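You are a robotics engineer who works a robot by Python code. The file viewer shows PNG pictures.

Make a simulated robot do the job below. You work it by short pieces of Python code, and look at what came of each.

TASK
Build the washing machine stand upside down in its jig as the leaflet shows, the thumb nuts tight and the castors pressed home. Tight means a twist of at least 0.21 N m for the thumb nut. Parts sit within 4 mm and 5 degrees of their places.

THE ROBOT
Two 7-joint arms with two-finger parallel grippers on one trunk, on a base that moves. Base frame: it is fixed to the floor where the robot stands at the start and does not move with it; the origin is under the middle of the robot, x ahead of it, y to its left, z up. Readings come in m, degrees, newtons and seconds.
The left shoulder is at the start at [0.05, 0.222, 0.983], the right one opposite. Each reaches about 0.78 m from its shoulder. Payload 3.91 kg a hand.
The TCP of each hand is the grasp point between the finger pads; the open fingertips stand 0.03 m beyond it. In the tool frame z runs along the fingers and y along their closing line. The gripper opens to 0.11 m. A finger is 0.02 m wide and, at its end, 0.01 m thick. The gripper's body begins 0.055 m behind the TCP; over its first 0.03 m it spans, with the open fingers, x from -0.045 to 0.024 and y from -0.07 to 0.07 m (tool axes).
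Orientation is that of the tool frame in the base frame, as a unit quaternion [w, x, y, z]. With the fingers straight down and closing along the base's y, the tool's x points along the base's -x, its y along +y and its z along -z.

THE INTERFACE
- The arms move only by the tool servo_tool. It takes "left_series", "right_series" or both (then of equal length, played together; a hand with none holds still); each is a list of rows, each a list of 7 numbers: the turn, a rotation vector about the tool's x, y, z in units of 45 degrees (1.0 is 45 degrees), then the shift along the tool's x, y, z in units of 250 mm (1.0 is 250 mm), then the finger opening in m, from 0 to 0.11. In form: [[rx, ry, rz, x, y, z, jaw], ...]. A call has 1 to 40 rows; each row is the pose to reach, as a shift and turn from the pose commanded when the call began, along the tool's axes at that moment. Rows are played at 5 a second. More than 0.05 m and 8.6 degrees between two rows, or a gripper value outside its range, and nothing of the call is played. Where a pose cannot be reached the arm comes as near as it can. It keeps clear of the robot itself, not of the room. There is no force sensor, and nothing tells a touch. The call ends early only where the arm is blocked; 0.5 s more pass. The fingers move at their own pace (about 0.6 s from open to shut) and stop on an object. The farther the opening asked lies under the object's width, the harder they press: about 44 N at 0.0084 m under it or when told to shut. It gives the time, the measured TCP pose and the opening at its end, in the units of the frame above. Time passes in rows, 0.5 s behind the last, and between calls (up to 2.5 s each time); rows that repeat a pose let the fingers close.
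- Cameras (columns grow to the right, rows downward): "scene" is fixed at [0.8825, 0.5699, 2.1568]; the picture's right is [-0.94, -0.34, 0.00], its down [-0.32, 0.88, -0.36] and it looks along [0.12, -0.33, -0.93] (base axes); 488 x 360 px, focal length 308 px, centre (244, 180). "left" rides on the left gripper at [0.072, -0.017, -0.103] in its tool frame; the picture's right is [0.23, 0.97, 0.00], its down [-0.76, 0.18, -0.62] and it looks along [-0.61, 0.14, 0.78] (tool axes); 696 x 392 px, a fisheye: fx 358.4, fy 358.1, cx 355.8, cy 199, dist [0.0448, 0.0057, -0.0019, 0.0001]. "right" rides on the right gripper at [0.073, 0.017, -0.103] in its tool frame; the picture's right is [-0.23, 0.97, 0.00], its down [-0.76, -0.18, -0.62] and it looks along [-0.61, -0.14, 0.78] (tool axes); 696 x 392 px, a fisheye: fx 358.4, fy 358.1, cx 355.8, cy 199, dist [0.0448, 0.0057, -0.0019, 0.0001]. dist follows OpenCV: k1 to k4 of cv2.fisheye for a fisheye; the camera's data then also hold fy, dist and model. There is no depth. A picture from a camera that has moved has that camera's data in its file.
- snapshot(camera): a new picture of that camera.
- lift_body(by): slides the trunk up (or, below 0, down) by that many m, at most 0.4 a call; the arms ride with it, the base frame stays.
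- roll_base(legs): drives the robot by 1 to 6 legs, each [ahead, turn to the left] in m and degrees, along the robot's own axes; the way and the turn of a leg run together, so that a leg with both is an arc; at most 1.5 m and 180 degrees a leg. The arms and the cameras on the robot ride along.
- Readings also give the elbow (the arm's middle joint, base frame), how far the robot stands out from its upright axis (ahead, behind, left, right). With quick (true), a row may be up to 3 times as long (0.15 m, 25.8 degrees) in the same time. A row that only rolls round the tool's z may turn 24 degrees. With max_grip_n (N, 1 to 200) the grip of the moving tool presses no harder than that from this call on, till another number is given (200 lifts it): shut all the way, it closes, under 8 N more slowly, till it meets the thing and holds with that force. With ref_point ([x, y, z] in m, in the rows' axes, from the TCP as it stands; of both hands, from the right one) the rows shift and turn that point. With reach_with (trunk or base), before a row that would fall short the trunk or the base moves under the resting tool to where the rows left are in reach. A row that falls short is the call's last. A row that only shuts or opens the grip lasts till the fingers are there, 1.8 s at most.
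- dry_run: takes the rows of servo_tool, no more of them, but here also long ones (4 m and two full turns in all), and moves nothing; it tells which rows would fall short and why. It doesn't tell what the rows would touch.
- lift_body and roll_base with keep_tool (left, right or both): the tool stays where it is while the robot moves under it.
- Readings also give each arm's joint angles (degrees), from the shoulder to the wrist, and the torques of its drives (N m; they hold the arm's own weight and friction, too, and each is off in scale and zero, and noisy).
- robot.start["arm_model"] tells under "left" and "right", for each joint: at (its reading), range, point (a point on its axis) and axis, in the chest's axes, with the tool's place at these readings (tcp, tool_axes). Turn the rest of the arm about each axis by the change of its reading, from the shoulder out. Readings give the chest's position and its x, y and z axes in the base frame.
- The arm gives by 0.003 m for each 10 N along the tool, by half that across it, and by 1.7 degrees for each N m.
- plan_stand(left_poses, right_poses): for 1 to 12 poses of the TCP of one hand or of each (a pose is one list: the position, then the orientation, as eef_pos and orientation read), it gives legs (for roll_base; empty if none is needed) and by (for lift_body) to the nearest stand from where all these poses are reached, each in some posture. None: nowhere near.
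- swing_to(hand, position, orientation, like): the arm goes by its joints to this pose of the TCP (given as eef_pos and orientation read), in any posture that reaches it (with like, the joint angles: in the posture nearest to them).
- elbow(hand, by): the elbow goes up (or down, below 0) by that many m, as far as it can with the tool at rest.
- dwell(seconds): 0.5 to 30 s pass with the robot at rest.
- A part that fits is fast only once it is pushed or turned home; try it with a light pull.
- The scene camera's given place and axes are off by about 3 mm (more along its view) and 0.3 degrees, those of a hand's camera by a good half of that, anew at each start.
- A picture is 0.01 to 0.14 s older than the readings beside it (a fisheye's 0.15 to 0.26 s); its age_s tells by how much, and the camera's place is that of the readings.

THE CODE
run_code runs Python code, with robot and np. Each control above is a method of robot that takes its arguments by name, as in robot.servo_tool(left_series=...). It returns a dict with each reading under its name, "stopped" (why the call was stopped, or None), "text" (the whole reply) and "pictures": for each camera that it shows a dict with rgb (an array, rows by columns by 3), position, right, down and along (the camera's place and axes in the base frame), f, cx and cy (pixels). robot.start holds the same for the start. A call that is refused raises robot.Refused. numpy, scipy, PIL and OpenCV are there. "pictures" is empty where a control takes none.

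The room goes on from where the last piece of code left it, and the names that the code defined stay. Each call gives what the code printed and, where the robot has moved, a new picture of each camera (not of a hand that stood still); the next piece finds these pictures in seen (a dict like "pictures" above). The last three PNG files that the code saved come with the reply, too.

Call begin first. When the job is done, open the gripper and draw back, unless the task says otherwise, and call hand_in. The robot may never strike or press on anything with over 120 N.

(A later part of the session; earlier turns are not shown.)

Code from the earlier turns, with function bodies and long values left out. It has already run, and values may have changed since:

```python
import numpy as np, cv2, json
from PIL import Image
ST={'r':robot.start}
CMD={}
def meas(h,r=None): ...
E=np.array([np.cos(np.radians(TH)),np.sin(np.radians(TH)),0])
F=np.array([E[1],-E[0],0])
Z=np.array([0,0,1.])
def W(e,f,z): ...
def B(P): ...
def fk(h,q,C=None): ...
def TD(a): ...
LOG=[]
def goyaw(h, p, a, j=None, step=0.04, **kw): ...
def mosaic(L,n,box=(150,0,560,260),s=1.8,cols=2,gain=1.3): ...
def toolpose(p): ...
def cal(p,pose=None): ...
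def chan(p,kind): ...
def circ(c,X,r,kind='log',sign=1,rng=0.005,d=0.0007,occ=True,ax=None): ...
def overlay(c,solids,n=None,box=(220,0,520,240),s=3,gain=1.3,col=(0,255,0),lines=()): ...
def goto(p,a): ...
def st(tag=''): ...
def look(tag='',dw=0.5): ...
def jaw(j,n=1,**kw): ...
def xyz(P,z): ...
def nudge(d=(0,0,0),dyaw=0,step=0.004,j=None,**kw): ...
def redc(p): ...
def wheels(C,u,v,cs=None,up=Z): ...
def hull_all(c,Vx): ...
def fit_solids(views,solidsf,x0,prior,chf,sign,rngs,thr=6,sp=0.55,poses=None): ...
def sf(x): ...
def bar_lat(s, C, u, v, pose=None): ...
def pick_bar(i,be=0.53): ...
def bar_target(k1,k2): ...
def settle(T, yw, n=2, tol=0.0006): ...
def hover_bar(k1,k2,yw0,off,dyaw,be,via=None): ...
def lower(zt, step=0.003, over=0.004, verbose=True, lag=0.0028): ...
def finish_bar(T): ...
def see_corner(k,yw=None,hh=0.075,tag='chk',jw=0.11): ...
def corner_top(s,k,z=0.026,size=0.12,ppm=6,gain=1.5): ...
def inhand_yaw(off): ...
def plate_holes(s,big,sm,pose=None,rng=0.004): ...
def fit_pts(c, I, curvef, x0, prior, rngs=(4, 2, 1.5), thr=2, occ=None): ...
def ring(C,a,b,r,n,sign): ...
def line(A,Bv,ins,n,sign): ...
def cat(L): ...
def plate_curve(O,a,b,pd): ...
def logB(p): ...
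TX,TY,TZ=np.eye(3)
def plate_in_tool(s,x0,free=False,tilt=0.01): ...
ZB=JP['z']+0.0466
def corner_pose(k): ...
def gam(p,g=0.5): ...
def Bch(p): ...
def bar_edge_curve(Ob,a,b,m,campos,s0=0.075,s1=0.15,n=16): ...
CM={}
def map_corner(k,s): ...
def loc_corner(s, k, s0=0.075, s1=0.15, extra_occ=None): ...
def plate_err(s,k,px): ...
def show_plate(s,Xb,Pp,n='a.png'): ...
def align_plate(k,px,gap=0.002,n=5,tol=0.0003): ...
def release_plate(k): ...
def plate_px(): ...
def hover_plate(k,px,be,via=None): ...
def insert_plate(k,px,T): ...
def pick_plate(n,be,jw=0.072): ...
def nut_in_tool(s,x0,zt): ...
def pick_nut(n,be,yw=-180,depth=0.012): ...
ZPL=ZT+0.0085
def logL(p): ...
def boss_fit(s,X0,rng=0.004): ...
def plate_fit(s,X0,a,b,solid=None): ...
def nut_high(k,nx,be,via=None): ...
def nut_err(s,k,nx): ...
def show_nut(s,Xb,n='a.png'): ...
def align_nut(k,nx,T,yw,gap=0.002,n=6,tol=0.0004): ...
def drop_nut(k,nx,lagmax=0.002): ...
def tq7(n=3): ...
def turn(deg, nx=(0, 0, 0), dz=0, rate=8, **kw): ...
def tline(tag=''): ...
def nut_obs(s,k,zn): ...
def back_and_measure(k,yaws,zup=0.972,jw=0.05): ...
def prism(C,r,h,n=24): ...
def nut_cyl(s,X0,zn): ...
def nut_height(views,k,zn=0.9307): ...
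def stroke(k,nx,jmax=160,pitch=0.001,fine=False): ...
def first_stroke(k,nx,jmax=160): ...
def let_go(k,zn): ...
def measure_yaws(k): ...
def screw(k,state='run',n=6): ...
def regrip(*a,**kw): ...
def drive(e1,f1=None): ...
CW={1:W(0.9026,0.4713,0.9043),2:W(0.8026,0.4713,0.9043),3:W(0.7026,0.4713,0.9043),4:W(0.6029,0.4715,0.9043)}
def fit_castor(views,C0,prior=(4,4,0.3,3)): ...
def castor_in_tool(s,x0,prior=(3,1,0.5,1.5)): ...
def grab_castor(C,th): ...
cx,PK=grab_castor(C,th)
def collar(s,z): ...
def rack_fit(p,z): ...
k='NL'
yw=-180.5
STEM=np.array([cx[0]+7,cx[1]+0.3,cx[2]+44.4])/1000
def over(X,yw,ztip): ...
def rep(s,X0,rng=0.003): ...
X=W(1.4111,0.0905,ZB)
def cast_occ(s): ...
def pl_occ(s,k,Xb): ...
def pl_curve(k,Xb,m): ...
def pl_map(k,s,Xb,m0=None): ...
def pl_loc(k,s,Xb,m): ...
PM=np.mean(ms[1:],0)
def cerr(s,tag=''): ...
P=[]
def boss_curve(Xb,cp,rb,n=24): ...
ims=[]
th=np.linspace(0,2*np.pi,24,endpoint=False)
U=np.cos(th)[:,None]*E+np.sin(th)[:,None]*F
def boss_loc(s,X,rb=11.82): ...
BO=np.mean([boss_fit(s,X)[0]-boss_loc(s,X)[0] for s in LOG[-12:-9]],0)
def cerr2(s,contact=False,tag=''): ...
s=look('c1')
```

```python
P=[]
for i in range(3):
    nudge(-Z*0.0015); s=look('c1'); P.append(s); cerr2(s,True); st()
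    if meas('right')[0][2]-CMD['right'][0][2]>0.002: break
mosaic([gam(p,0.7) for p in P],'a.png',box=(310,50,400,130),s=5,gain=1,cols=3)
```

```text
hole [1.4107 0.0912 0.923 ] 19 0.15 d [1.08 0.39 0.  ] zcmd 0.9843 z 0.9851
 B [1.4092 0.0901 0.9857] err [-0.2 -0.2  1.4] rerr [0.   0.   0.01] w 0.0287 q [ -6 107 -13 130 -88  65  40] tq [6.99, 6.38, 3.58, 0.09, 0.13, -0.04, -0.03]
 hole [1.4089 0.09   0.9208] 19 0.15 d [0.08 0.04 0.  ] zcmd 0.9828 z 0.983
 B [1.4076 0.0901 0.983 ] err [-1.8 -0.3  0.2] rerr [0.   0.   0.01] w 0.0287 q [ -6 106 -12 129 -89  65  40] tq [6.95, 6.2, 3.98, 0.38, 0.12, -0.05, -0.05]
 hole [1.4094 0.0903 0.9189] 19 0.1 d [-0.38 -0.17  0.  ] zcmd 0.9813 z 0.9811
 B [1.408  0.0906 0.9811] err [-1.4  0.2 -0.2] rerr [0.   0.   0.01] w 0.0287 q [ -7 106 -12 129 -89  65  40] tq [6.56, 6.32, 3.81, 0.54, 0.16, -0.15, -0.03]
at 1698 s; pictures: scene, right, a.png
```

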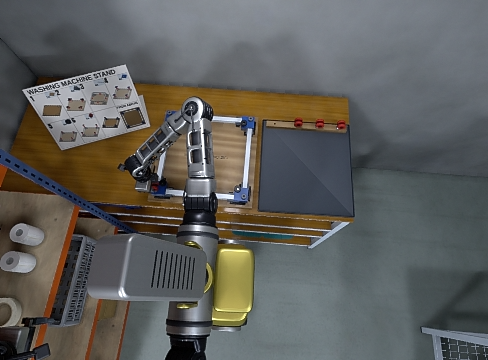

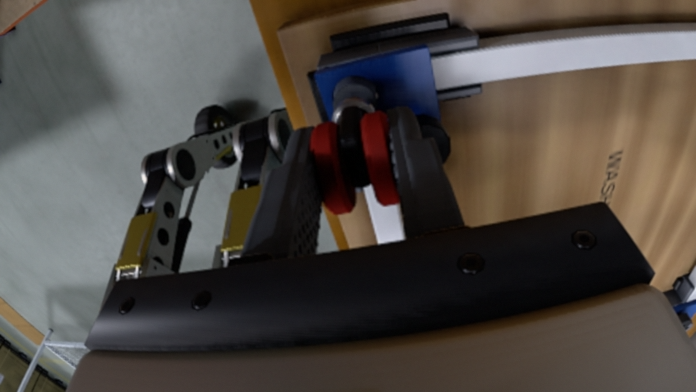

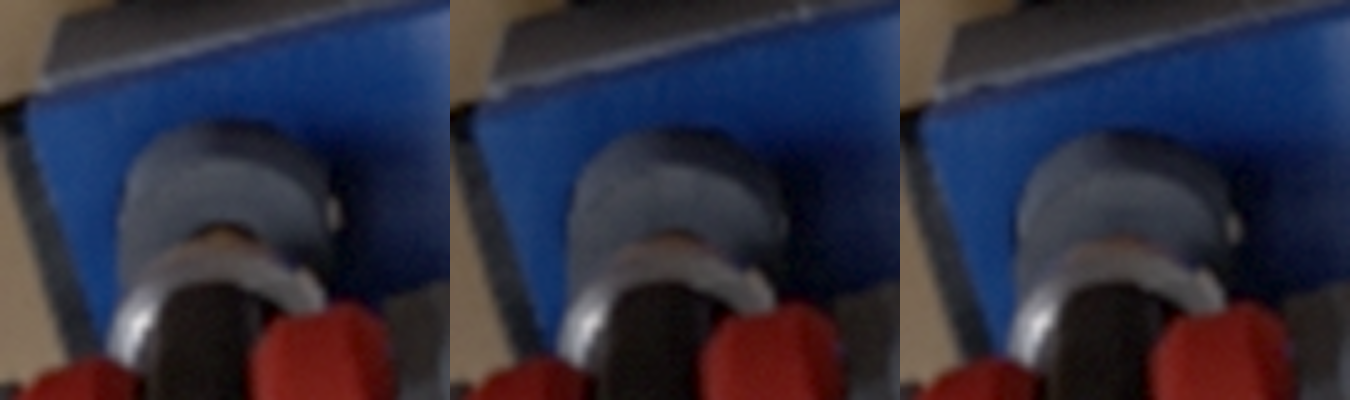

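```python
P=[]
for i in range(9):
    nudge(-Z*0.002); s=look('c1'); P.append(s); cerr2(s); st()
    if meas('right')[0][2]-CMD['right'][0][2]>0.004: break
mosaic([gam(p,0.7) for p in P],'a.png',box=(310,50,400,130),s=4,gain=1,cols=4)
```

```text
hole [1.4111 0.0897 0.9223] 19 0.1 d [ 1.09 -0.27  5.37] zcmd 0.9793 z 0.9791
 B [1.4085 0.0896 0.9785] err [-0.9 -0.8 -0.8] rerr [0.   0.   0.01] w 0.0287 q [ -7 106 -12 129 -89  65  40] tq [6.77, 6.21, 3.86, 0.35, 0.14, -0.1, -0.04]
 hole [1.4105 0.0907 0.9223] 19 0.1 d [ 1.15 -0.22  6.71] zcmd 0.9773 z 0.9778
 B [1.4076 0.0912 0.978 ] err [-1.8  0.9  0.7] rerr [0.   0.   0.01] w 0.0287 q [ -7 106 -12 129 -90  65  40] tq [7.03, 7.03, 3.6, 0.02, 0.16, -0.02, -0.05]
 hole [1.4107 0.0905 0.9223] 19 0.11 d [ 0.92 -0.52  8.02] zcmd 0.9753 z 0.9764
 B [1.4093 0.0909 0.9764] err [-0.1  0.5  1.1] rerr [0.23 0.03 0.01] w 0.0287 q [ -7 106 -13 129 -90  64  40] tq [7.0, 6.86, 3.53, -0.75, -0.46, 0.38, -0.02]
 hole [1.4105 0.0901 0.9223] 19 0.09 d [ 0.91 -0.55 10.15] zcmd 0.9733 z 0.9743
 B [1.4085 0.0904 0.9752] err [-0.9  0.1  1.9] rerr [0.11 0.02 0.01] w 0.0287 q [ -8 105 -12 129 -90  64  40] tq [6.39, 6.73, 4.01, 0.31, -0.01, 0.09, -0.03]
 hole [1.4104 0.0897 0.9223] 19 0.12 d [ 1.04 -0.54 12.75] zcmd 0.9713 z 0.9717
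 B [1.4084 0.0901 0.9718] err [-1.  -0.3  0.5] rerr [0.   0.   0.01] w 0.0287 q [ -9 105 -12 129 -91  64  41] tq [6.94, 6.48, 3.94, 0.37, 0.04, -0.04, -0.04]
 hole [1.4096 0.0905 0.9223] 19 0.12 d [ 0.71 -0.44 14.92] zcmd 0.9693 z 0.9695
 B [1.4076 0.0908 0.9699] err [-1.8  0.4  0.6] rerr [ 0.13 -0.1   0.01] w 0.0287 q [-10 104 -11 129 -91  65  41] tq [7.12, 6.28, 4.33, -0.12, -0.31, -0.36, -0.05]
 hole [1.4104 0.0897 0.9223] 16 0.11 d [ 0.57 -0.25 16.65] zcmd 0.9673 z 0.9678
 B [1.4088 0.0904 0.968 ] err [-0.6  0.1  0.7] rerr [ 0.15 -0.21  0.01] w 0.0287 q [-11 104 -10 128 -92  65  41] tq [7.23, 6.38, 4.08, -0.38, -0.51, -0.56, -0.09]
 hole [1.4112 0.0898 0.9223] 17 0.09 d [ 0.63 -0.17 17.94] zcmd 0.9653 z 0.9665
 B [1.4096 0.0902 0.9657] err [ 0.2 -0.1  0.4] rerr [0.11 0.02 0.01] w 0.0287 q [-11 104 -11 129 -92  65  41] tq [7.35, 6.89, 3.88, 0.47, -0.03, -0.2, -0.05]
 hole [1.4109 0.0902 0.9223] 16 0.11 d [ 1.08 -0.19 18.43] zcmd 0.9633 z 0.966
 B [1.4094 0.0901 0.9652] err [-0.  -0.3  1.9] rerr [ 0.02 -0.11  0.01] w 0.0287 q [-11 104 -10 129 -92  65  41] tq [5.6, 6.0, 3.24, 0.36, -0.03, -0.53, -0.01]
at 1707 s; pictures: scene, right, a.png
```

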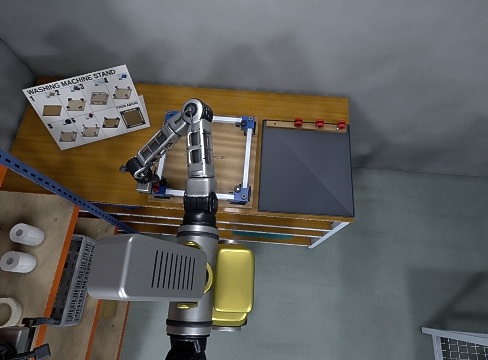

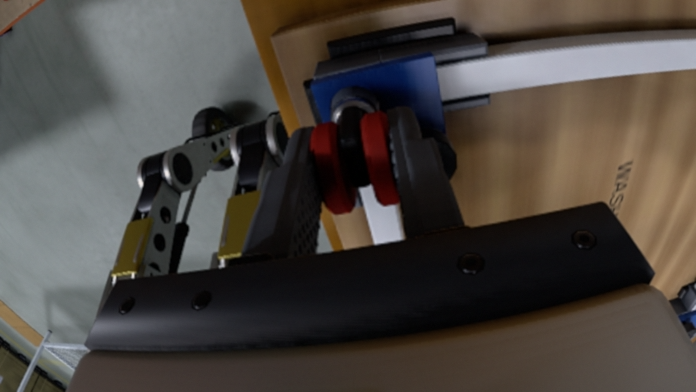

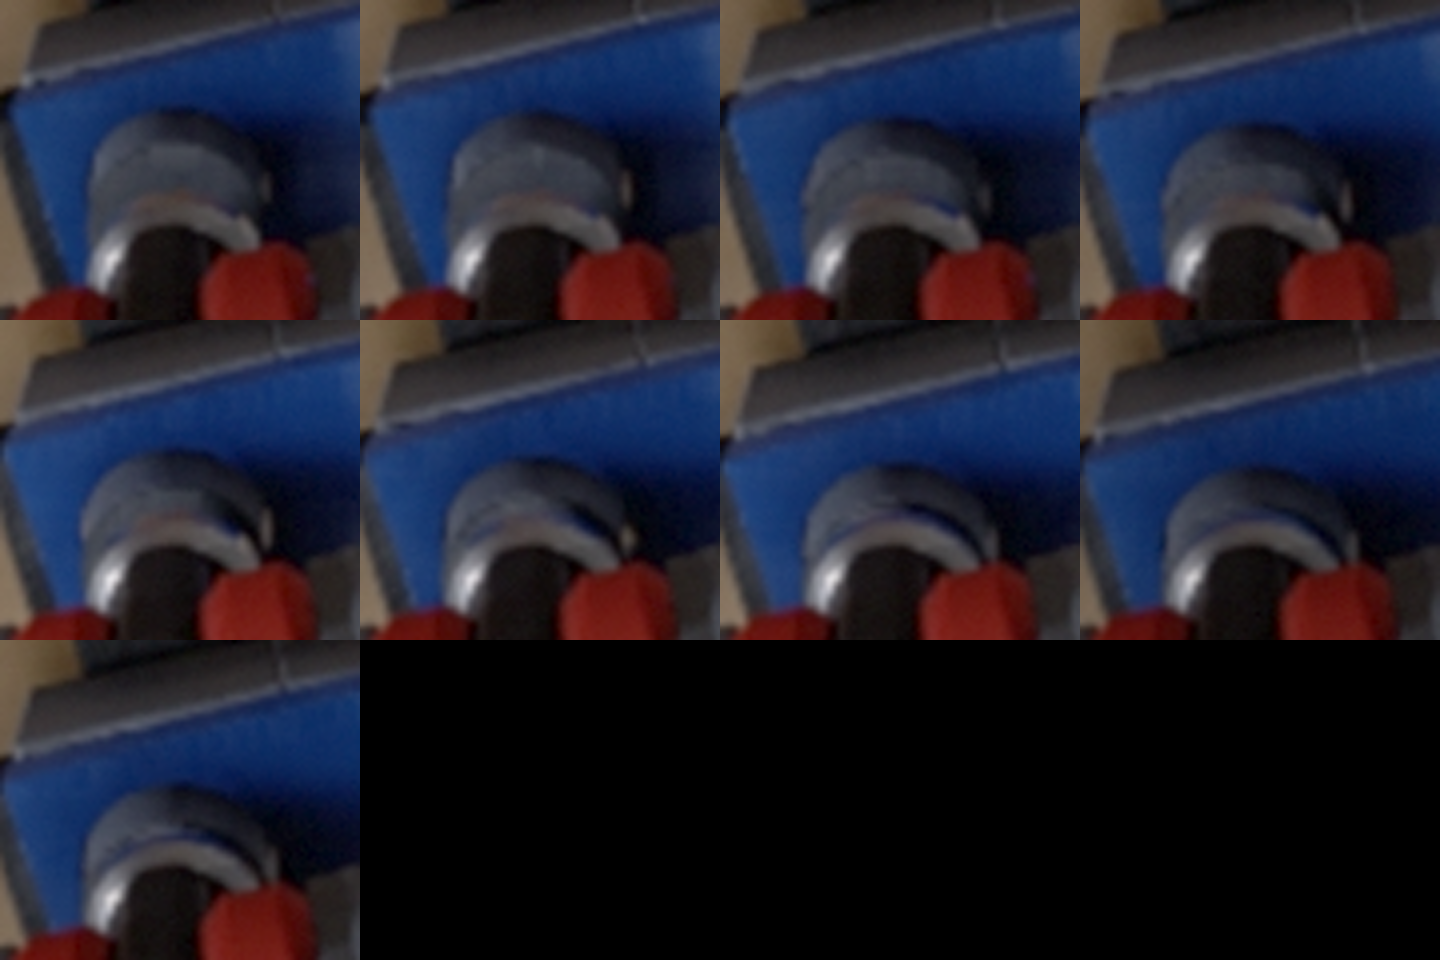

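```python
P=[]
for i in range(6):
    nudge(-Z*0.002,tol=0.025); s=look('c1'); P.append(s); st()
    x,n,res,S=castor_in_tool(s,cx,prior=(3,1,2,1.5)); print('   z',round(toolpose(s)[0][2],4),'in tool',x.round(2),n,round(res,2))
    if meas('right')[0][2]-CMD['right'][0][2]>0.012 or abs(x[2]-cx[2])>2.5: break
mosaic([gam(p,0.7) for p in P],'a.png',box=(300,50,420,220),s=4,gain=1,cols=3)
```

```text
B [1.4089 0.0901 0.9656] err [-0.5 -0.2  4.3] rerr [0.   0.   0.01] w 0.0287 q [-11 104 -10 128 -92  65  41] tq [4.73, 5.18, 2.19, 0.66, 0.0, -0.78, 0.01]
   z 0.9662 in tool [-5.91 -0.16 17.89 -0.58] [23] 0.3
 B [1.409  0.0901 0.9656] err [-0.4 -0.3  6.3] rerr [-0.1  -0.13  0.01] w 0.0287 q [-12 104 -10 128 -93  65  41] tq [3.07, 4.53, 1.25, 0.47, -0.08, -1.43, -0.07]
   z 0.9662 in tool [-5.9  -0.17 17.87 -0.62] [23] 0.18
 B [1.409  0.0901 0.9656] err [-0.4 -0.3  8.3] rerr [-0.11 -0.02  0.01] w 0.0287 q [-11 104 -10 128 -93  65  41] tq [1.55, 3.6, -0.02, 0.79, -0.09, -1.27, 0.01]
   z 0.9662 in tool [-5.9  -0.16 17.89 -0.63] [23] 0.24
 B [1.409  0.0901 0.9656] err [-0.4 -0.3 10.3] rerr [-0.11 -0.02  0.01] w 0.0287 q [-11 104 -10 128 -93  65  41] tq [0.01, 3.17, -0.43, 0.34, -0.41, -1.19, -0.08]
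   z 0.9662 in tool [-5.94 -0.18 17.93 -0.58] [23] 0.19
 B [1.409  0.09   0.9656] err [-0.4 -0.4 12.3] rerr [-0.11 -0.02  0.01] w 0.0287 q [-12 103 -10 128 -93  65  41] tq [-0.53, 2.91, -1.38, 0.03, -0.41, -1.62, -0.15]
   z 0.9662 in tool [-5.95 -0.18 17.94 -0.54] [23] 0.25
at 1711 s; pictures: scene, a.png
```

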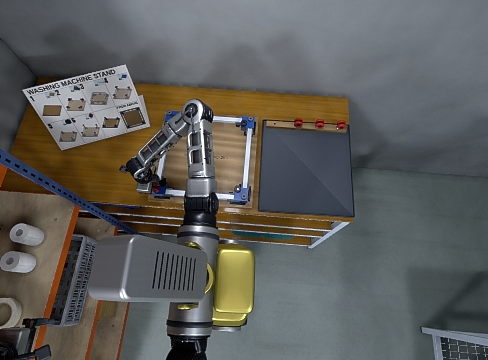

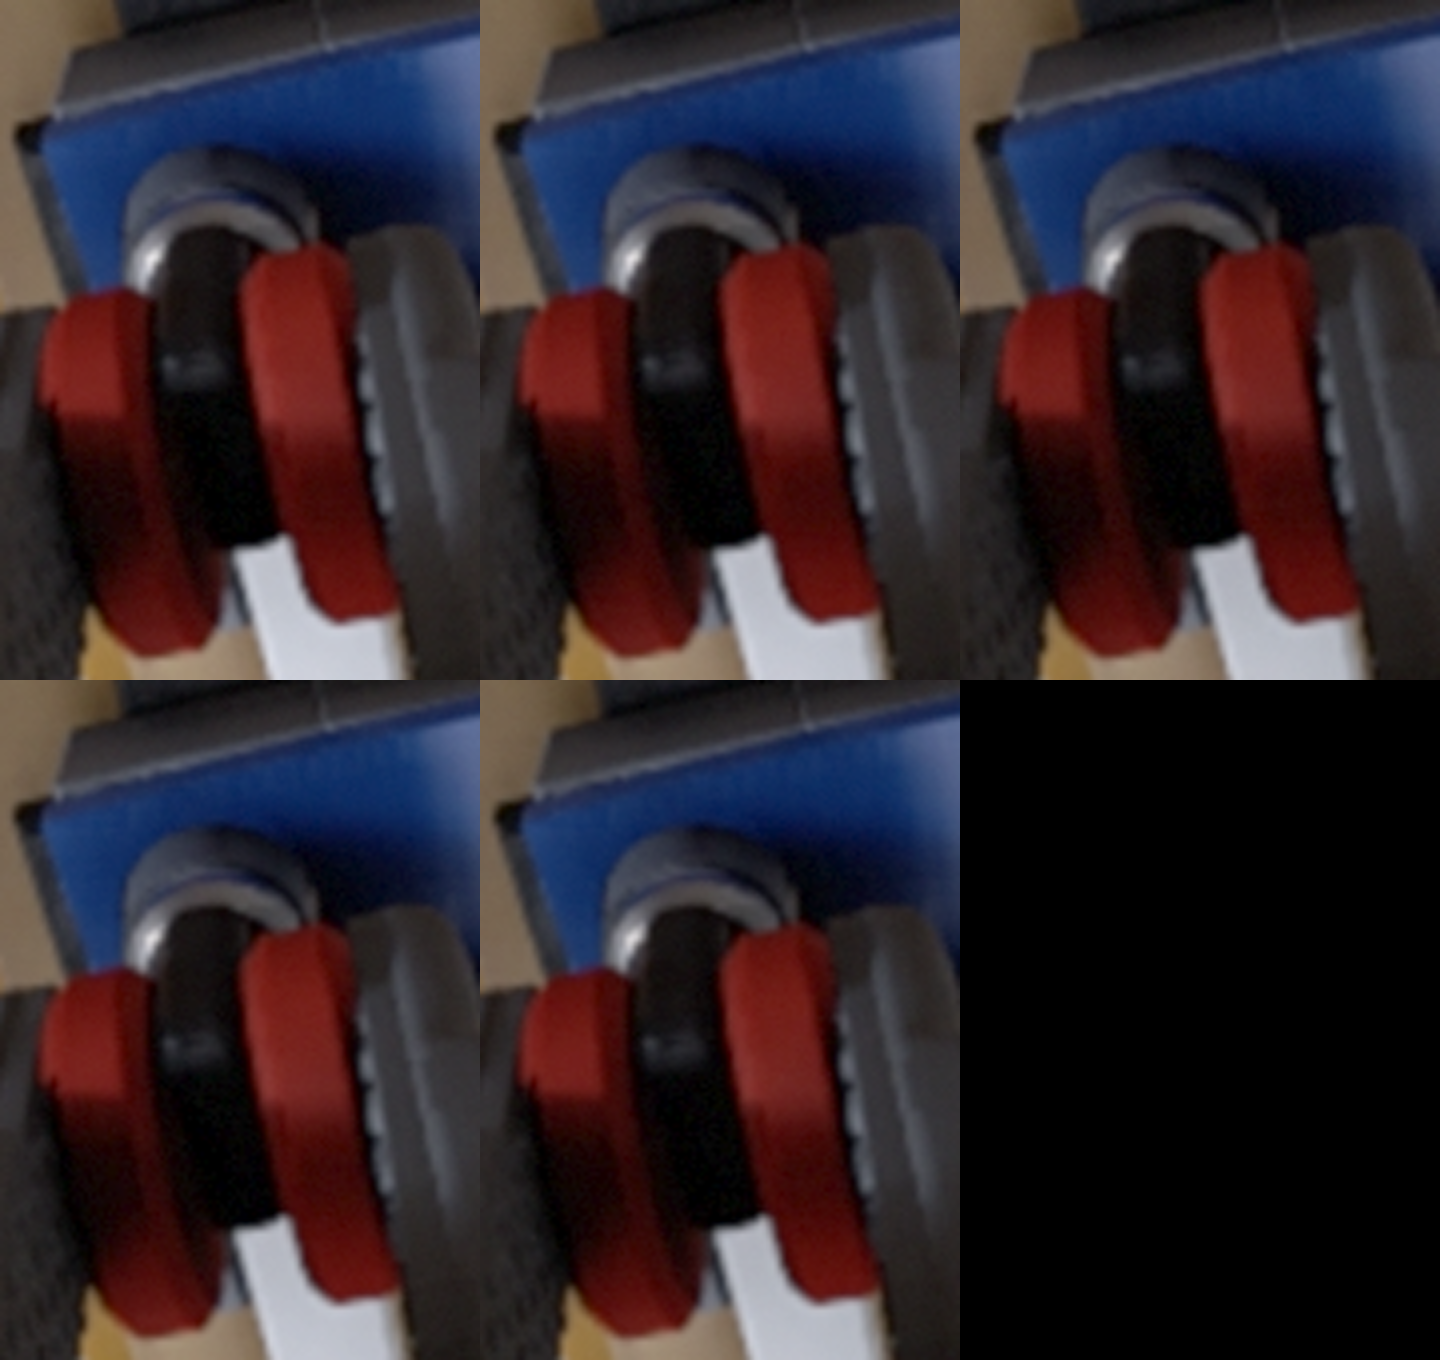

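```python
q=np.array(ST['r']['right_joint angles']); print(q, ST['r']['right_joint torques'])
P=[]
goyaw('right',xyz(CMD['right'][0],0.9662),yw,step=0.003,tol=0.025); s=look('pull'); P.append(s); st(); cerr2(s)
for i in range(3):
    nudge(Z*0.0015); s=look('pull'); P.append(s); st(); cerr2(s)
    if meas('right')[0][2]>0.9685: break
mosaic([gam(p,0.7) for p in P],'a.png',box=(300,30,500,150),s=3.6,gain=1,cols=2)
```

```text
[-11.7 103.3  -9.5 128.2 -92.6  65.2  40.8] [-0.53, 2.91, -1.38, 0.03, -0.41, -1.62, -0.15]
 B [1.4087 0.0901 0.9657] err [-0.7 -0.3 -0.5] rerr [0.   0.   0.13] w 0.0287 q [-10 104 -11 129 -92  64  41] tq [5.87, 6.42, 3.32, 1.09, 0.34, 0.56, -0.01]
 hole [1.4105 0.0902 0.9223] 16 0.11 d [ 0.95 -0.18 18.14] zcmd 0.9662 z 0.9663
 B [1.4087 0.0902 0.9658] err [-0.7 -0.2 -1.9] rerr [0.11 0.02 0.24] w 0.0287 q [-10 104 -11 129 -92  65  41] tq [7.02, 6.44, 4.12, 0.31, 0.21, 0.17, -0.05]
 hole [1.4105 0.0902 0.9223] 16 0.08 d [ 0.96 -0.18 18.08] zcmd 0.9677 z 0.9664
 B [1.4087 0.0901 0.9665] err [-0.7 -0.3 -2.7] rerr [0.1  0.13 0.24] w 0.0287 q [ -9 104 -12 129 -92  64  41] tq [7.26, 6.99, 3.72, 0.7, 0.4, 0.69, 0.01]
 hole [1.4114 0.0903 0.9223] 16 0.16 d [ 0.92 -0.18 18.16] zcmd 0.9692 z 0.9663
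 B [1.4082 0.091  0.9679] err [-1.2  0.6 -2.8] rerr [0.19 0.26 0.24] w 0.0287 q [ -9 104 -12 129 -92  64  41] tq [8.14, 7.06, 5.08, 1.39, 0.59, -0.39, 0.08]
 hole [1.4097 0.0902 0.9223] 16 0.2 d [ 0.4  -0.34 16.6 ] zcmd 0.9707 z 0.9679
at 1716 s; pictures: scene, left, a.png
```

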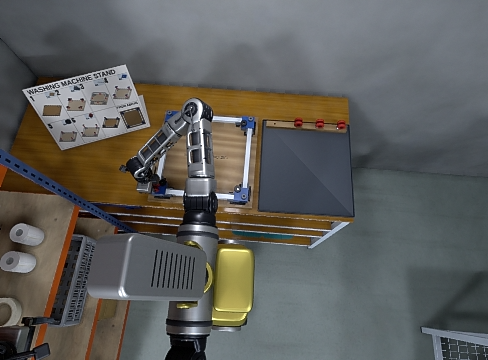

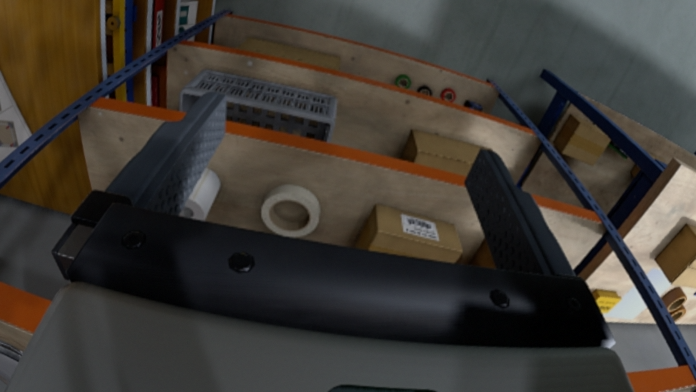

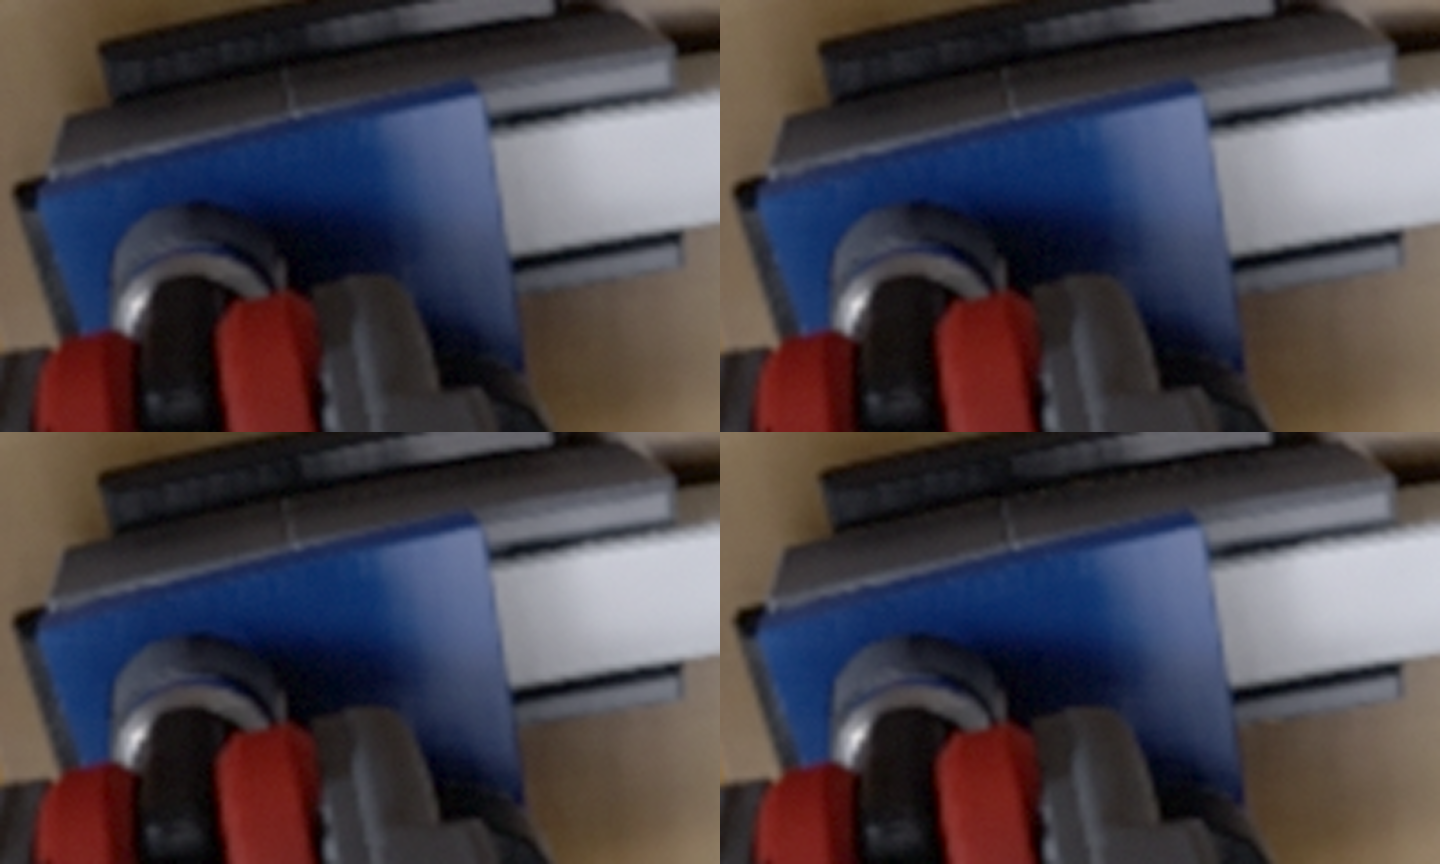

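```python
def ecc(a,b,box):
    g=lambda p: cv2.GaussianBlur(cv2.cvtColor(p['rgb'],cv2.COLOR_RGB2GRAY).astype(np.float32),(0,0),0.8)[box[1]:box[3],box[0]:box[2]]
    M=np.eye(2,3,dtype=np.float32)
    try: cc,M=cv2.findTransformECC(g(a),g(b),M,cv2.MOTION_TRANSLATION,(3,100,1e-5),None,1)
    except cv2.error: return None
    return M[:,2].round(2)
for s in P[1:]:
    print('plate',ecc(P[0],s,(400,50,450,95)),'boss',ecc(P[0],s,(328,80,380,100)),'nest',ecc(P[0],s,(420,10,470,32)),'jig corner',ecc(P[0],s,(262,20,300,55)),'wheel',ecc(P[0],s,(305,120,400,215)))
def force(q,dt):
    q=np.array(q,float); p0,R0,_=fk('right',q); J=[]
    for i in range(7):
        qq=q.copy(); qq[i]+=0.01; p,R,_=fk('right',qq); J.append((p-p0)/np.radians(0.01))
    J=np.array(J); return B(np.linalg.lstsq(J,np.array(dt,float),rcond=None)[0]).round(1)
t0=np.array([6.9,6.4,3.85,0.3,0.1,-0.05,-0.04])
print(force(q,np.array([-0.53, 2.91, -1.38, 0.03, -0.41, -1.62, -0.15])-t0), force(q,np.array(ST['r']['right_joint torques'])-t0))
```

```text
plate [-0.01 -0.01] boss [-0.06 -0.02] nest [-0.1  -0.12] jig corner [ 0.05 -0.22] wheel [-0.02 -0.02]
plate [-0.01 -0.05] boss [-0.06 -0.1 ] nest [-0.57 -0.25] jig corner [ 0.59 -0.67] wheel [-0.02  0.03]
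plate [-0.   -0.18] boss [-0.02 -0.14] nest [-0.7  -0.74] jig corner [ 0.85 -1.02] wheel [-0.01 -0.02]
[  4.3  -1.7 -30.3] [-1.5 -2.3  6.7]
at 1716 s; pictures: none, as the robot has not moved
```

```python
goyaw('right',xyz(CMD['right'][0],0.9635),yw,step=0.002); st()
goyaw('right',xyz(CMD['right'][0],0.9662),yw,step=0.002); st(); s0=look('rel')
jaw(0.034); jaw(0.046); s1=look('rel'); st()
goyaw('right',xyz(CMD['right'][0],0.99),yw,step=0.01); s2=look('rel')
goyaw('right',xyz(CMD['right'][0],1.03),yw,step=0.02); s3=look('rel')
C0=xyz(X,0.9484)-TD(yw)@TX*0.007
C,th,n,res=fit_castor([s1,s2,s3],C0,prior=(3,3,3,3)); print(B(C).round(4),th,n,res)
mosaic([gam(p,0.7) for p in (s0,s1,s2,s3)],'a.png',box=(250,10,500,220),s=2.8,gain=1,cols=2)
```

```text
B [1.408  0.0905 0.9656] err [-1.4  0.1  2.1] rerr [0.   0.   0.13] w 0.0287 q [-11 104 -10 129 -93  65  41] tq [5.01, 5.12, 3.06, 0.3, -0.06, -0.56, -0.01]
 B [1.408  0.0905 0.9657] err [-1.4  0.1 -0.5] rerr [0.   0.   0.13] w 0.0287 q [-11 104 -10 129 -93  65  41] tq [7.59, 6.11, 3.98, 1.99, 0.71, -0.79, -0.03]
 B [1.409  0.0899 0.9662] err [-0.4 -0.5  0. ] rerr [0.   0.   0.13] w 0.0456 q [-11 104 -10 129 -93  65  41] tq [6.2, 6.69, 3.46, 0.77, 0.11, -0.1, -0.04]
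[1.4023 0.0898 0.9481] 0.09287252797249416 [40, 42, 47] 0.28192785836374323
at 1723 s; pictures: scene, right, a.png
```

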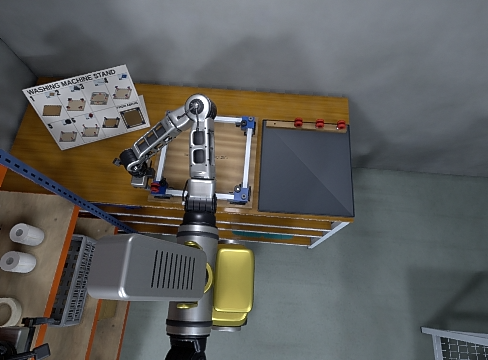

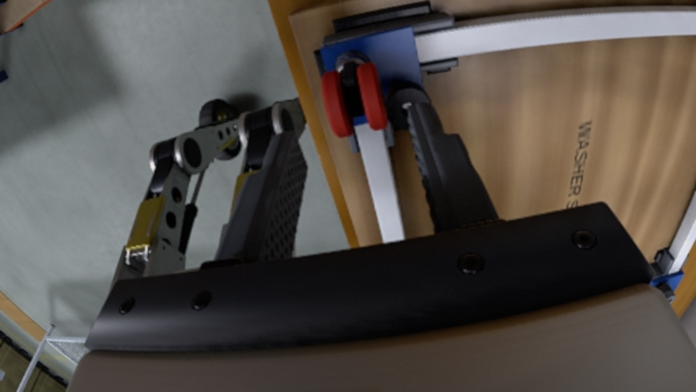

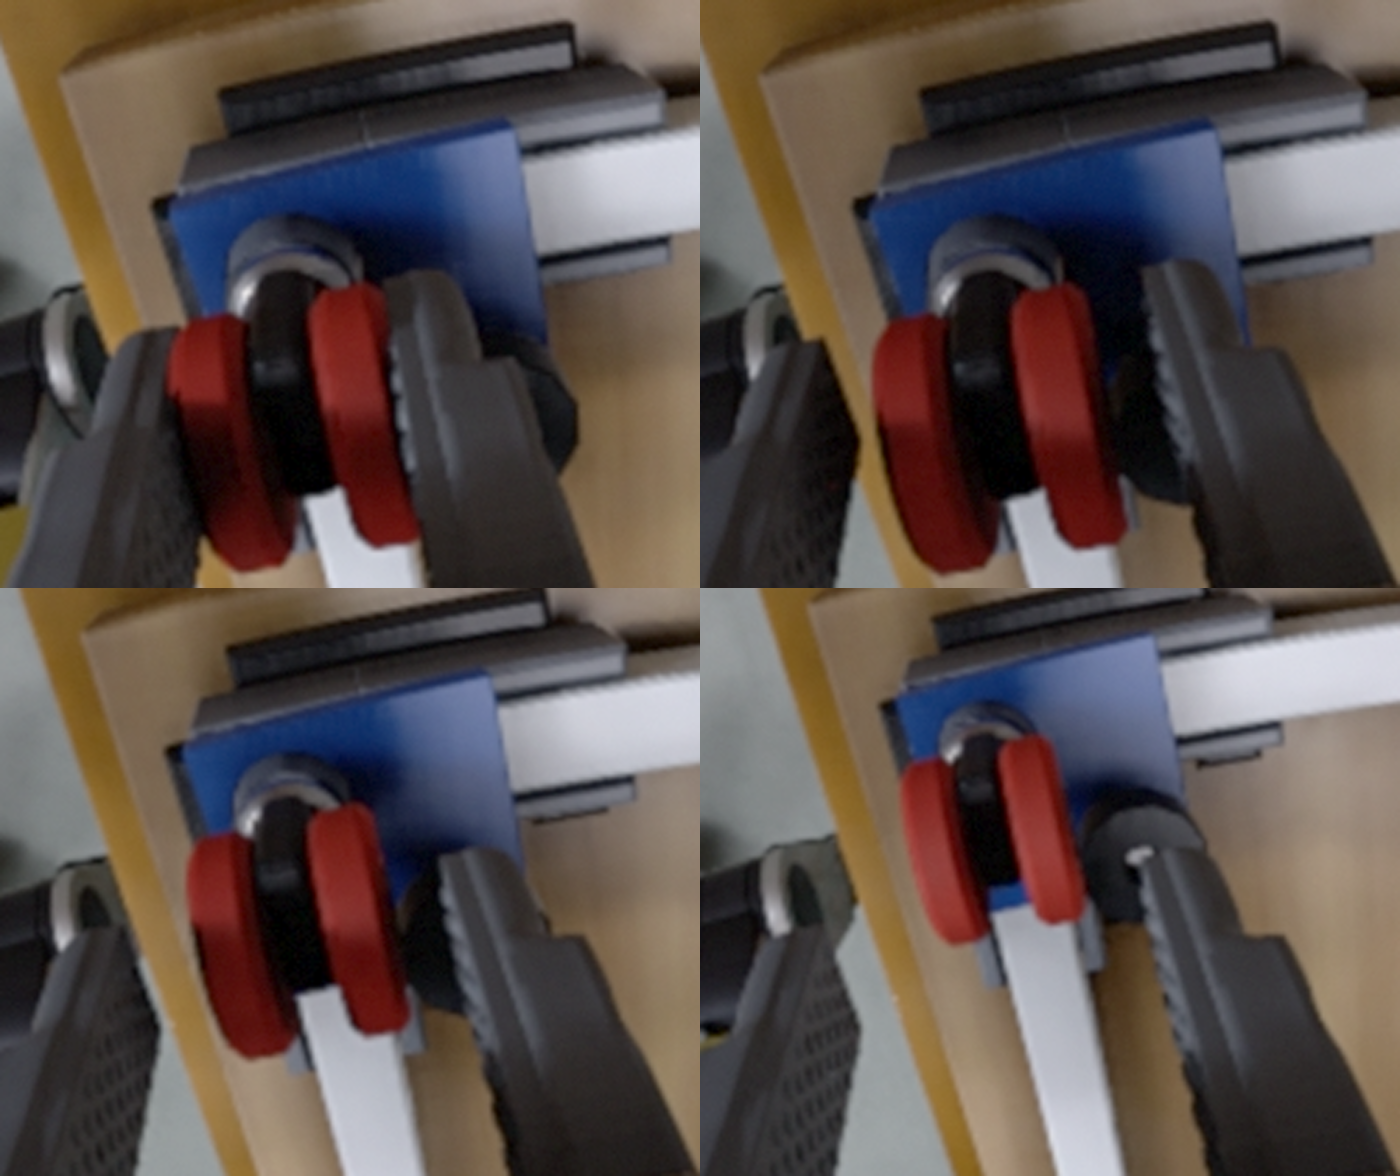

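```python
DONE={'NL':C}
goyaw('right',xyz(CMD['right'][0],1.06),yw,step=0.02)
goto(W(1.25,0.28,1.06),-180)
drive(0.66)
i=2
goto(xyz(CW[i]+E*0.008,1.02),-180); jaw(0.046); goyaw('right',xyz(CW[i]+E*0.008,0.967),-180,step=0.02); s=look(); C,th,n,res=fit_castor([s],CW[i]); print(B(C).round(4),th,n,res); st()
```

```text
base [ 0.666 -0.278 14.1  ]
[0.8031 0.4704 0.904 ] 0.36105511853832256 [48] 0.17101983906527904
 B [0.8111 0.471  0.9666] err [ 0.5 -0.3 -0.4] rerr [-0.29 -0.39 -0.13] w 0.0456 q [  2 107 -60  54 -36  60 -63] tq [3.33, 12.29, 1.74, -4.45, 0.19, -0.08, -0.06]
at 1734 s; pictures: scene, right, left
```

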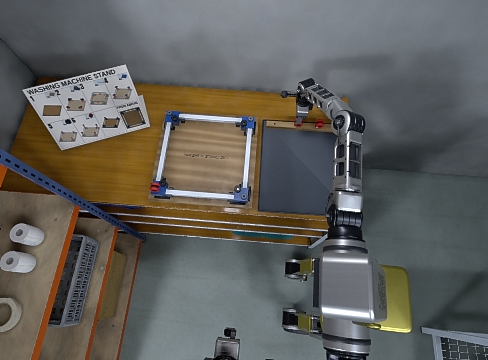

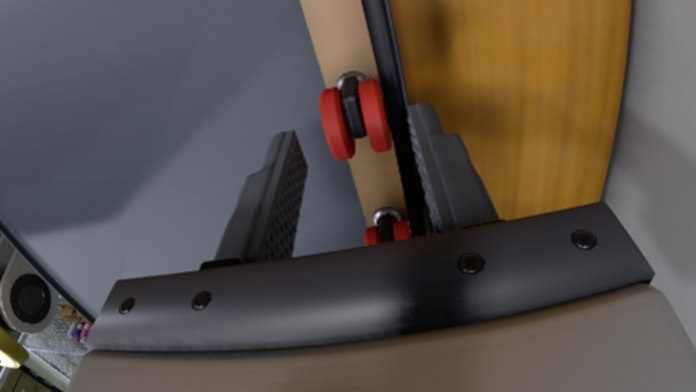

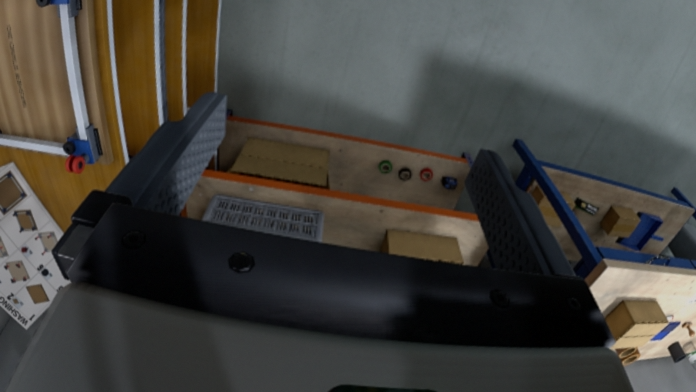

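```python
cx1=cx.copy()
cx,PK=grab_castor(C,th)
```

```text
d [  0.1  -0.2 -12.8] 0.37 [46] 0.27
 d [1.8 1.8 1. ] 0.07 [41] 0.36
 d [0.5 0.7 0.4] 0.21 [43] 0.28
 d [ 0.6 -0.2 -0.3] 0.37 [43] 0.26
 B [0.8092 0.471  0.9236] err [-1.8 -0.9 -0.3] rerr [-0.13  0.1  -0.26] w 0.0287 q [  2 101 -60  52 -37  57 -63] tq [3.13, 12.11, 1.51, -4.41, 0.1, -0.05, -0.02]
 B [0.8109 0.4727 0.9345] err [-0.2  0.9  0.6] rerr [-0.02  0.11 -0.26] w 0.0287 q [  2 102 -60  52 -37  58 -63] tq [4.15, 12.42, 1.83, -4.67, 0.27, -0.22, -0.02]
 B [0.8083 0.4712 0.944 ] err [-2.7 -0.7  0.1] rerr [-0.13  0.1  -0.26] w 0.0287 q [  2 104 -61  54 -36  58 -63] tq [2.89, 12.24, 2.07, -4.59, 0.11, 0.05, -0.01]
 B [0.8095 0.4726 0.953 ] err [-1.6  0.8 -0.9] rerr [-0.13  0.1  -0.26] w 0.0287 q [  2 105 -61  54 -36  59 -64] tq [3.68, 12.77, 1.86, -4.45, 0.21, 0.05, -0.05]
 B [0.81   0.4723 1.0013] err [-1.1  0.4  1.3] rerr [-0.13  0.1  -0.26] w 0.0287 q [  4 111 -62  56 -34  63 -64] tq [2.91, 11.85, 1.77, -5.04, 0.19, -0.07, -0.03]
in tool [-6.91 -0.27 19.2  -0.53] [24] 0.25
in tool [-6.97 -0.35 19.23 -0.36] [20] 0.15
at 1747 s; pictures: scene, right, b.png
```

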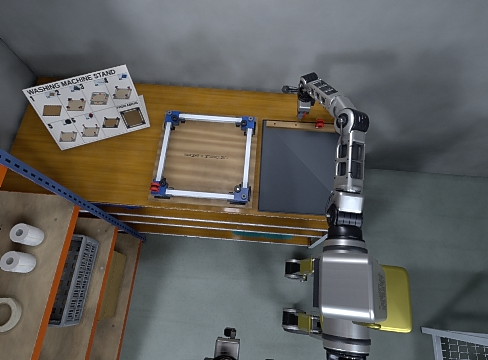

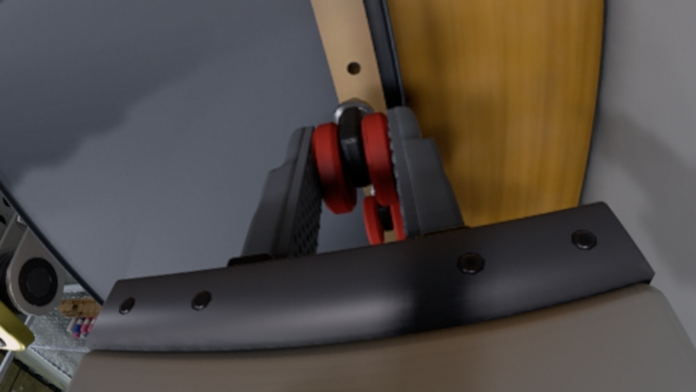

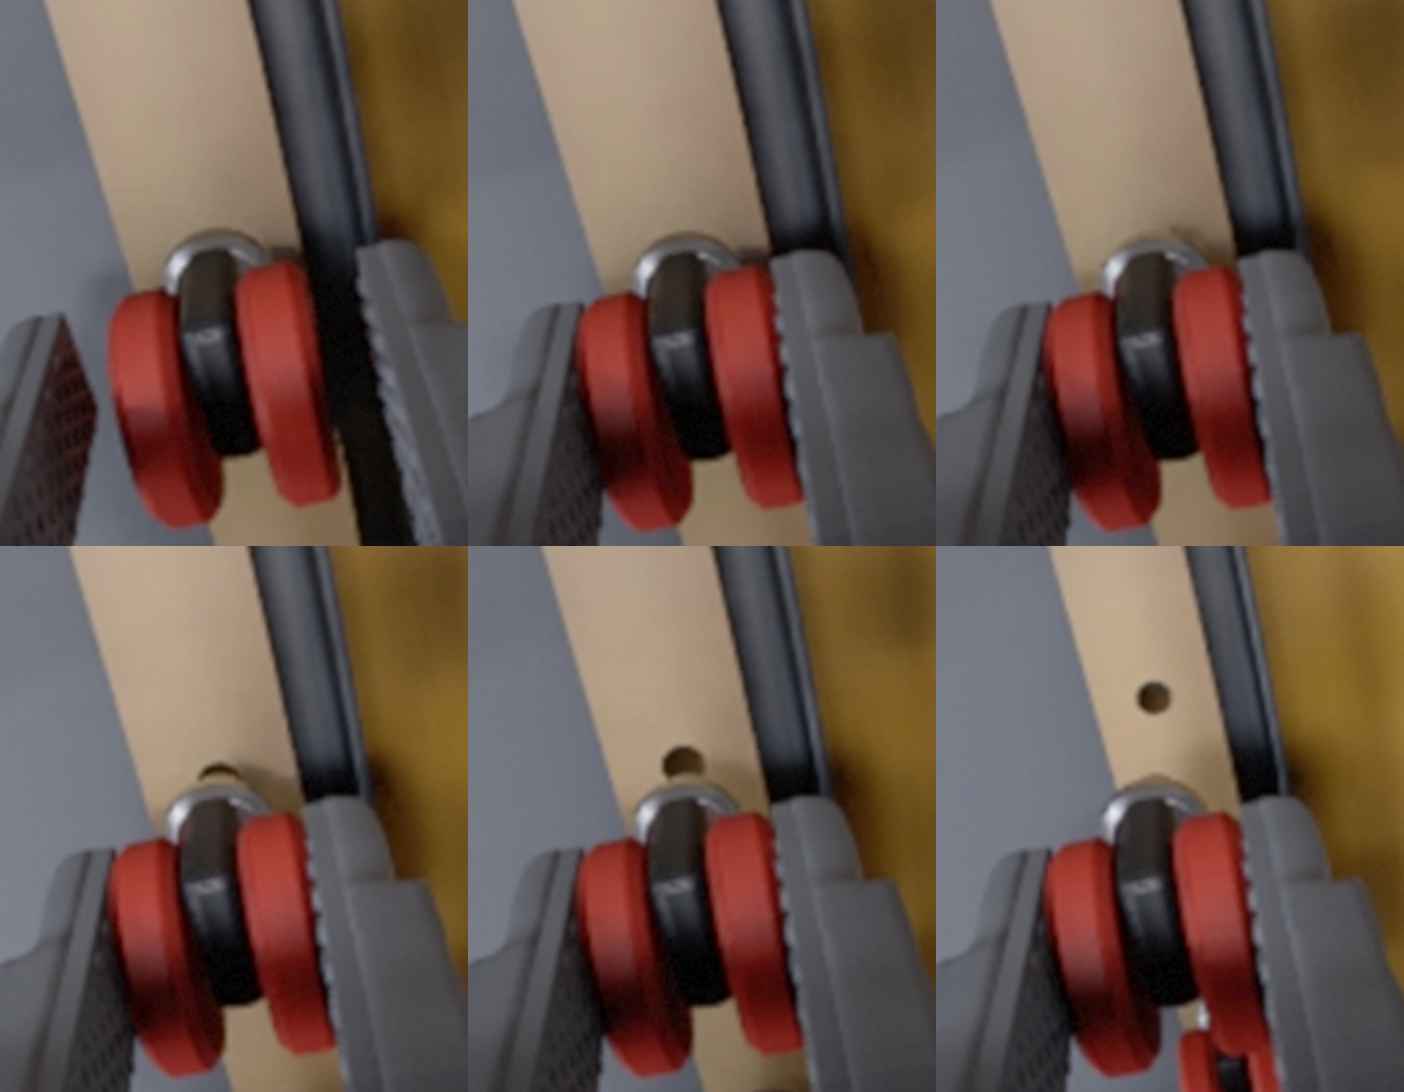

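```python
def set_stem():
    global STEM
    STEM=np.array([cx[0]+7.8,cx[1]+0.5,cx[2]+43.6])/1000
def approach_boss():
    global X,BO
    X=CM[k][0].copy(); P=[]; Xs=[]; Bs=[]
    for zt in (0.975,0.957,0.944):
        goyaw('right',over(X,yw,zt),yw,step=0.012); s=look('c'+k); P.append(s)
        Xh,sc=boss_fit(s,X); Xb,n,res=boss_loc(s,X); t,R=toolpose(s)
        print('hole',B(Xh).round(4),round(sc,1),'hole-boss (tool)',(R.T@(Xh-Xb)*1000).round(2),n,round(res,2),'d',(B(Xh-t-R@STEM)*1000).round(2))
        Xs.append(Xh); Bs.append(Xh-Xb)
    st(); mosaic([gam(p,0.7) for p in P],'a.png',box=(280,20,460,170),s=2.8,gain=1,cols=3)
    return np.mean(Xs,0),np.mean(Bs,0)
print('BO tool NL',TD(-180.5).T@BO*1000)
set_stem(); k='FL'; yw=-270.5
goyaw('right',xyz(CMD['right'][0],1.07),-180,step=0.03)
goto(W(0.83,0.40,1.07),-200)
drive(1.2)
goto(W(1.36,0.40,1.07),yw); st()
goyaw('right',over(CM[k][0],yw,1.0),yw,step=0.02)
X,BO=approach_boss()
```

```text
BO tool NL [0.97467753 0.16209683 0.        ]
base [ 1.195 -0.275 15.7  ]
 B [1.36   0.3997 1.071 ] err [ 0.  -0.3  1. ] rerr [-0.07 -0.09  0.1 ] w 0.0287 q [ 11 130 -65  82 -35  59  38] tq [1.99, 9.74, 2.23, -5.27, 0.1, -0.03, -0.01]
hole [1.408  0.4689 0.9223] 8.6 hole-boss (tool) [-0.31  0.02 -0.  ] 24 0.08 d [ -0.36  -0.41 -53.01]
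hole [1.4077 0.4698 0.9223] 8.8 hole-boss (tool) [-0.49 -0.   -0.  ] 24 0.1 d [ -1.25  -0.51 -34.4 ]
hole [1.4072 0.4687 0.9223] 8.6 hole-boss (tool) [-0.57 -0.2  -0.  ] 24 0.12 d [ -1.46  -0.56 -21.14]
 B [1.409  0.4682 1.0063] err [ 0.6 -0.3 -0.5] rerr [0.   0.   0.28] w 0.0287 q [ -8 108 -42  51 -41  68  35] tq [5.07, 11.8, 2.09, -4.7, 0.15, -0.06, -0.08]
at 1761 s; pictures: scene, right, left, a.png
```

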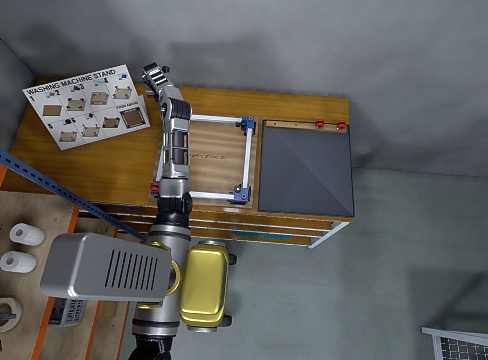

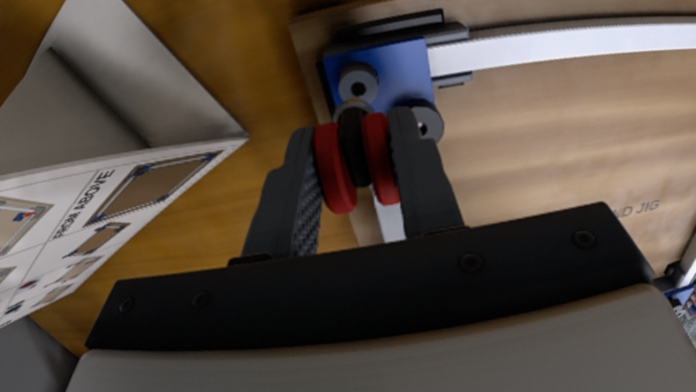

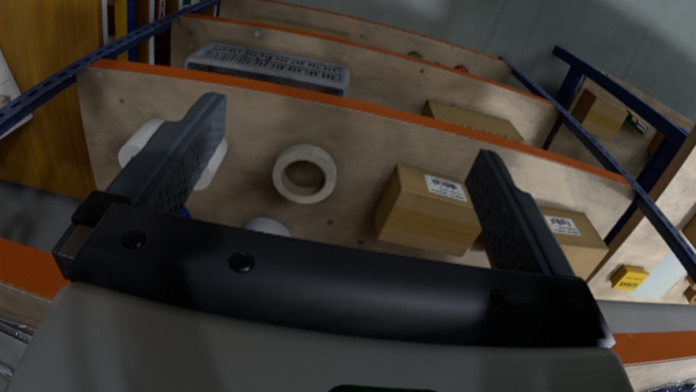

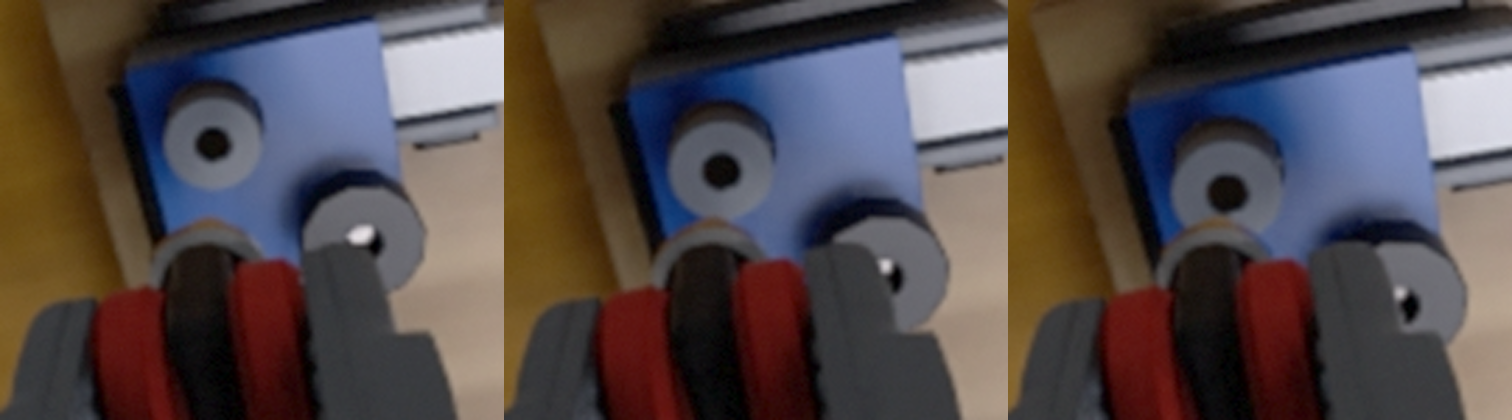

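```python
def align_stem(zt=0.9255,n=5):
    goyaw('right',over(X,yw,0.932),yw,step=0.006); s=look('c'+k); P=[s]; d=cerr2(s)
    Xh,sc=boss_fit(s,X,0.002); print('  direct hole',B(Xh).round(4),round(sc,1))
    nudge(np.array([d[0],d[1],0])*0.7+Z*(over(X,yw,zt)[2]-CMD['right'][0][2]))
    for i in range(n):
        s=look('c'+k); P.append(s); d=cerr2(s); h=np.array([d[0],d[1],0])
        if np.linalg.norm(h)<0.0006 or i==n-1: break
        nudge(h*0.7)
    mosaic([gam(p,0.7) for p in P],'a.png',box=(310,50,400,130),s=5,gain=1,cols=3)
def feed(nmax=16):
    P=[]; zc=ZB+STEM[2]
    for i in range(nmax):
        nudge(-Z*(0.0015 if CMD['right'][0][2]>zc-0.004 else 0.003)); s=look('c'+k); P.append(s); z=toolpose(s)[0][2]
        cerr2(s,tag='depth %.1f'%((zc-z)*1000))
        if z-CMD['right'][0][2]>0.003: break
    st(); mosaic([gam(p,0.7) for p in P],'b.png',box=(310,50,400,130),s=4,gain=1,cols=4)
    return zc-z
align_stem()
```

```text
hole [1.4073 0.4698 0.9223] 24 0.17 d [ 0.36  0.01 -8.31] zcmd 0.9948 z 0.9935
  direct hole [1.4072 0.4703 0.9223] 5.6
 hole [1.4073 0.469  0.9223] 24 0.16 d [-0.36  0.27 -3.56] zcmd 0.9883 z 0.9887
at 1764 s; pictures: scene, right, a.png
```

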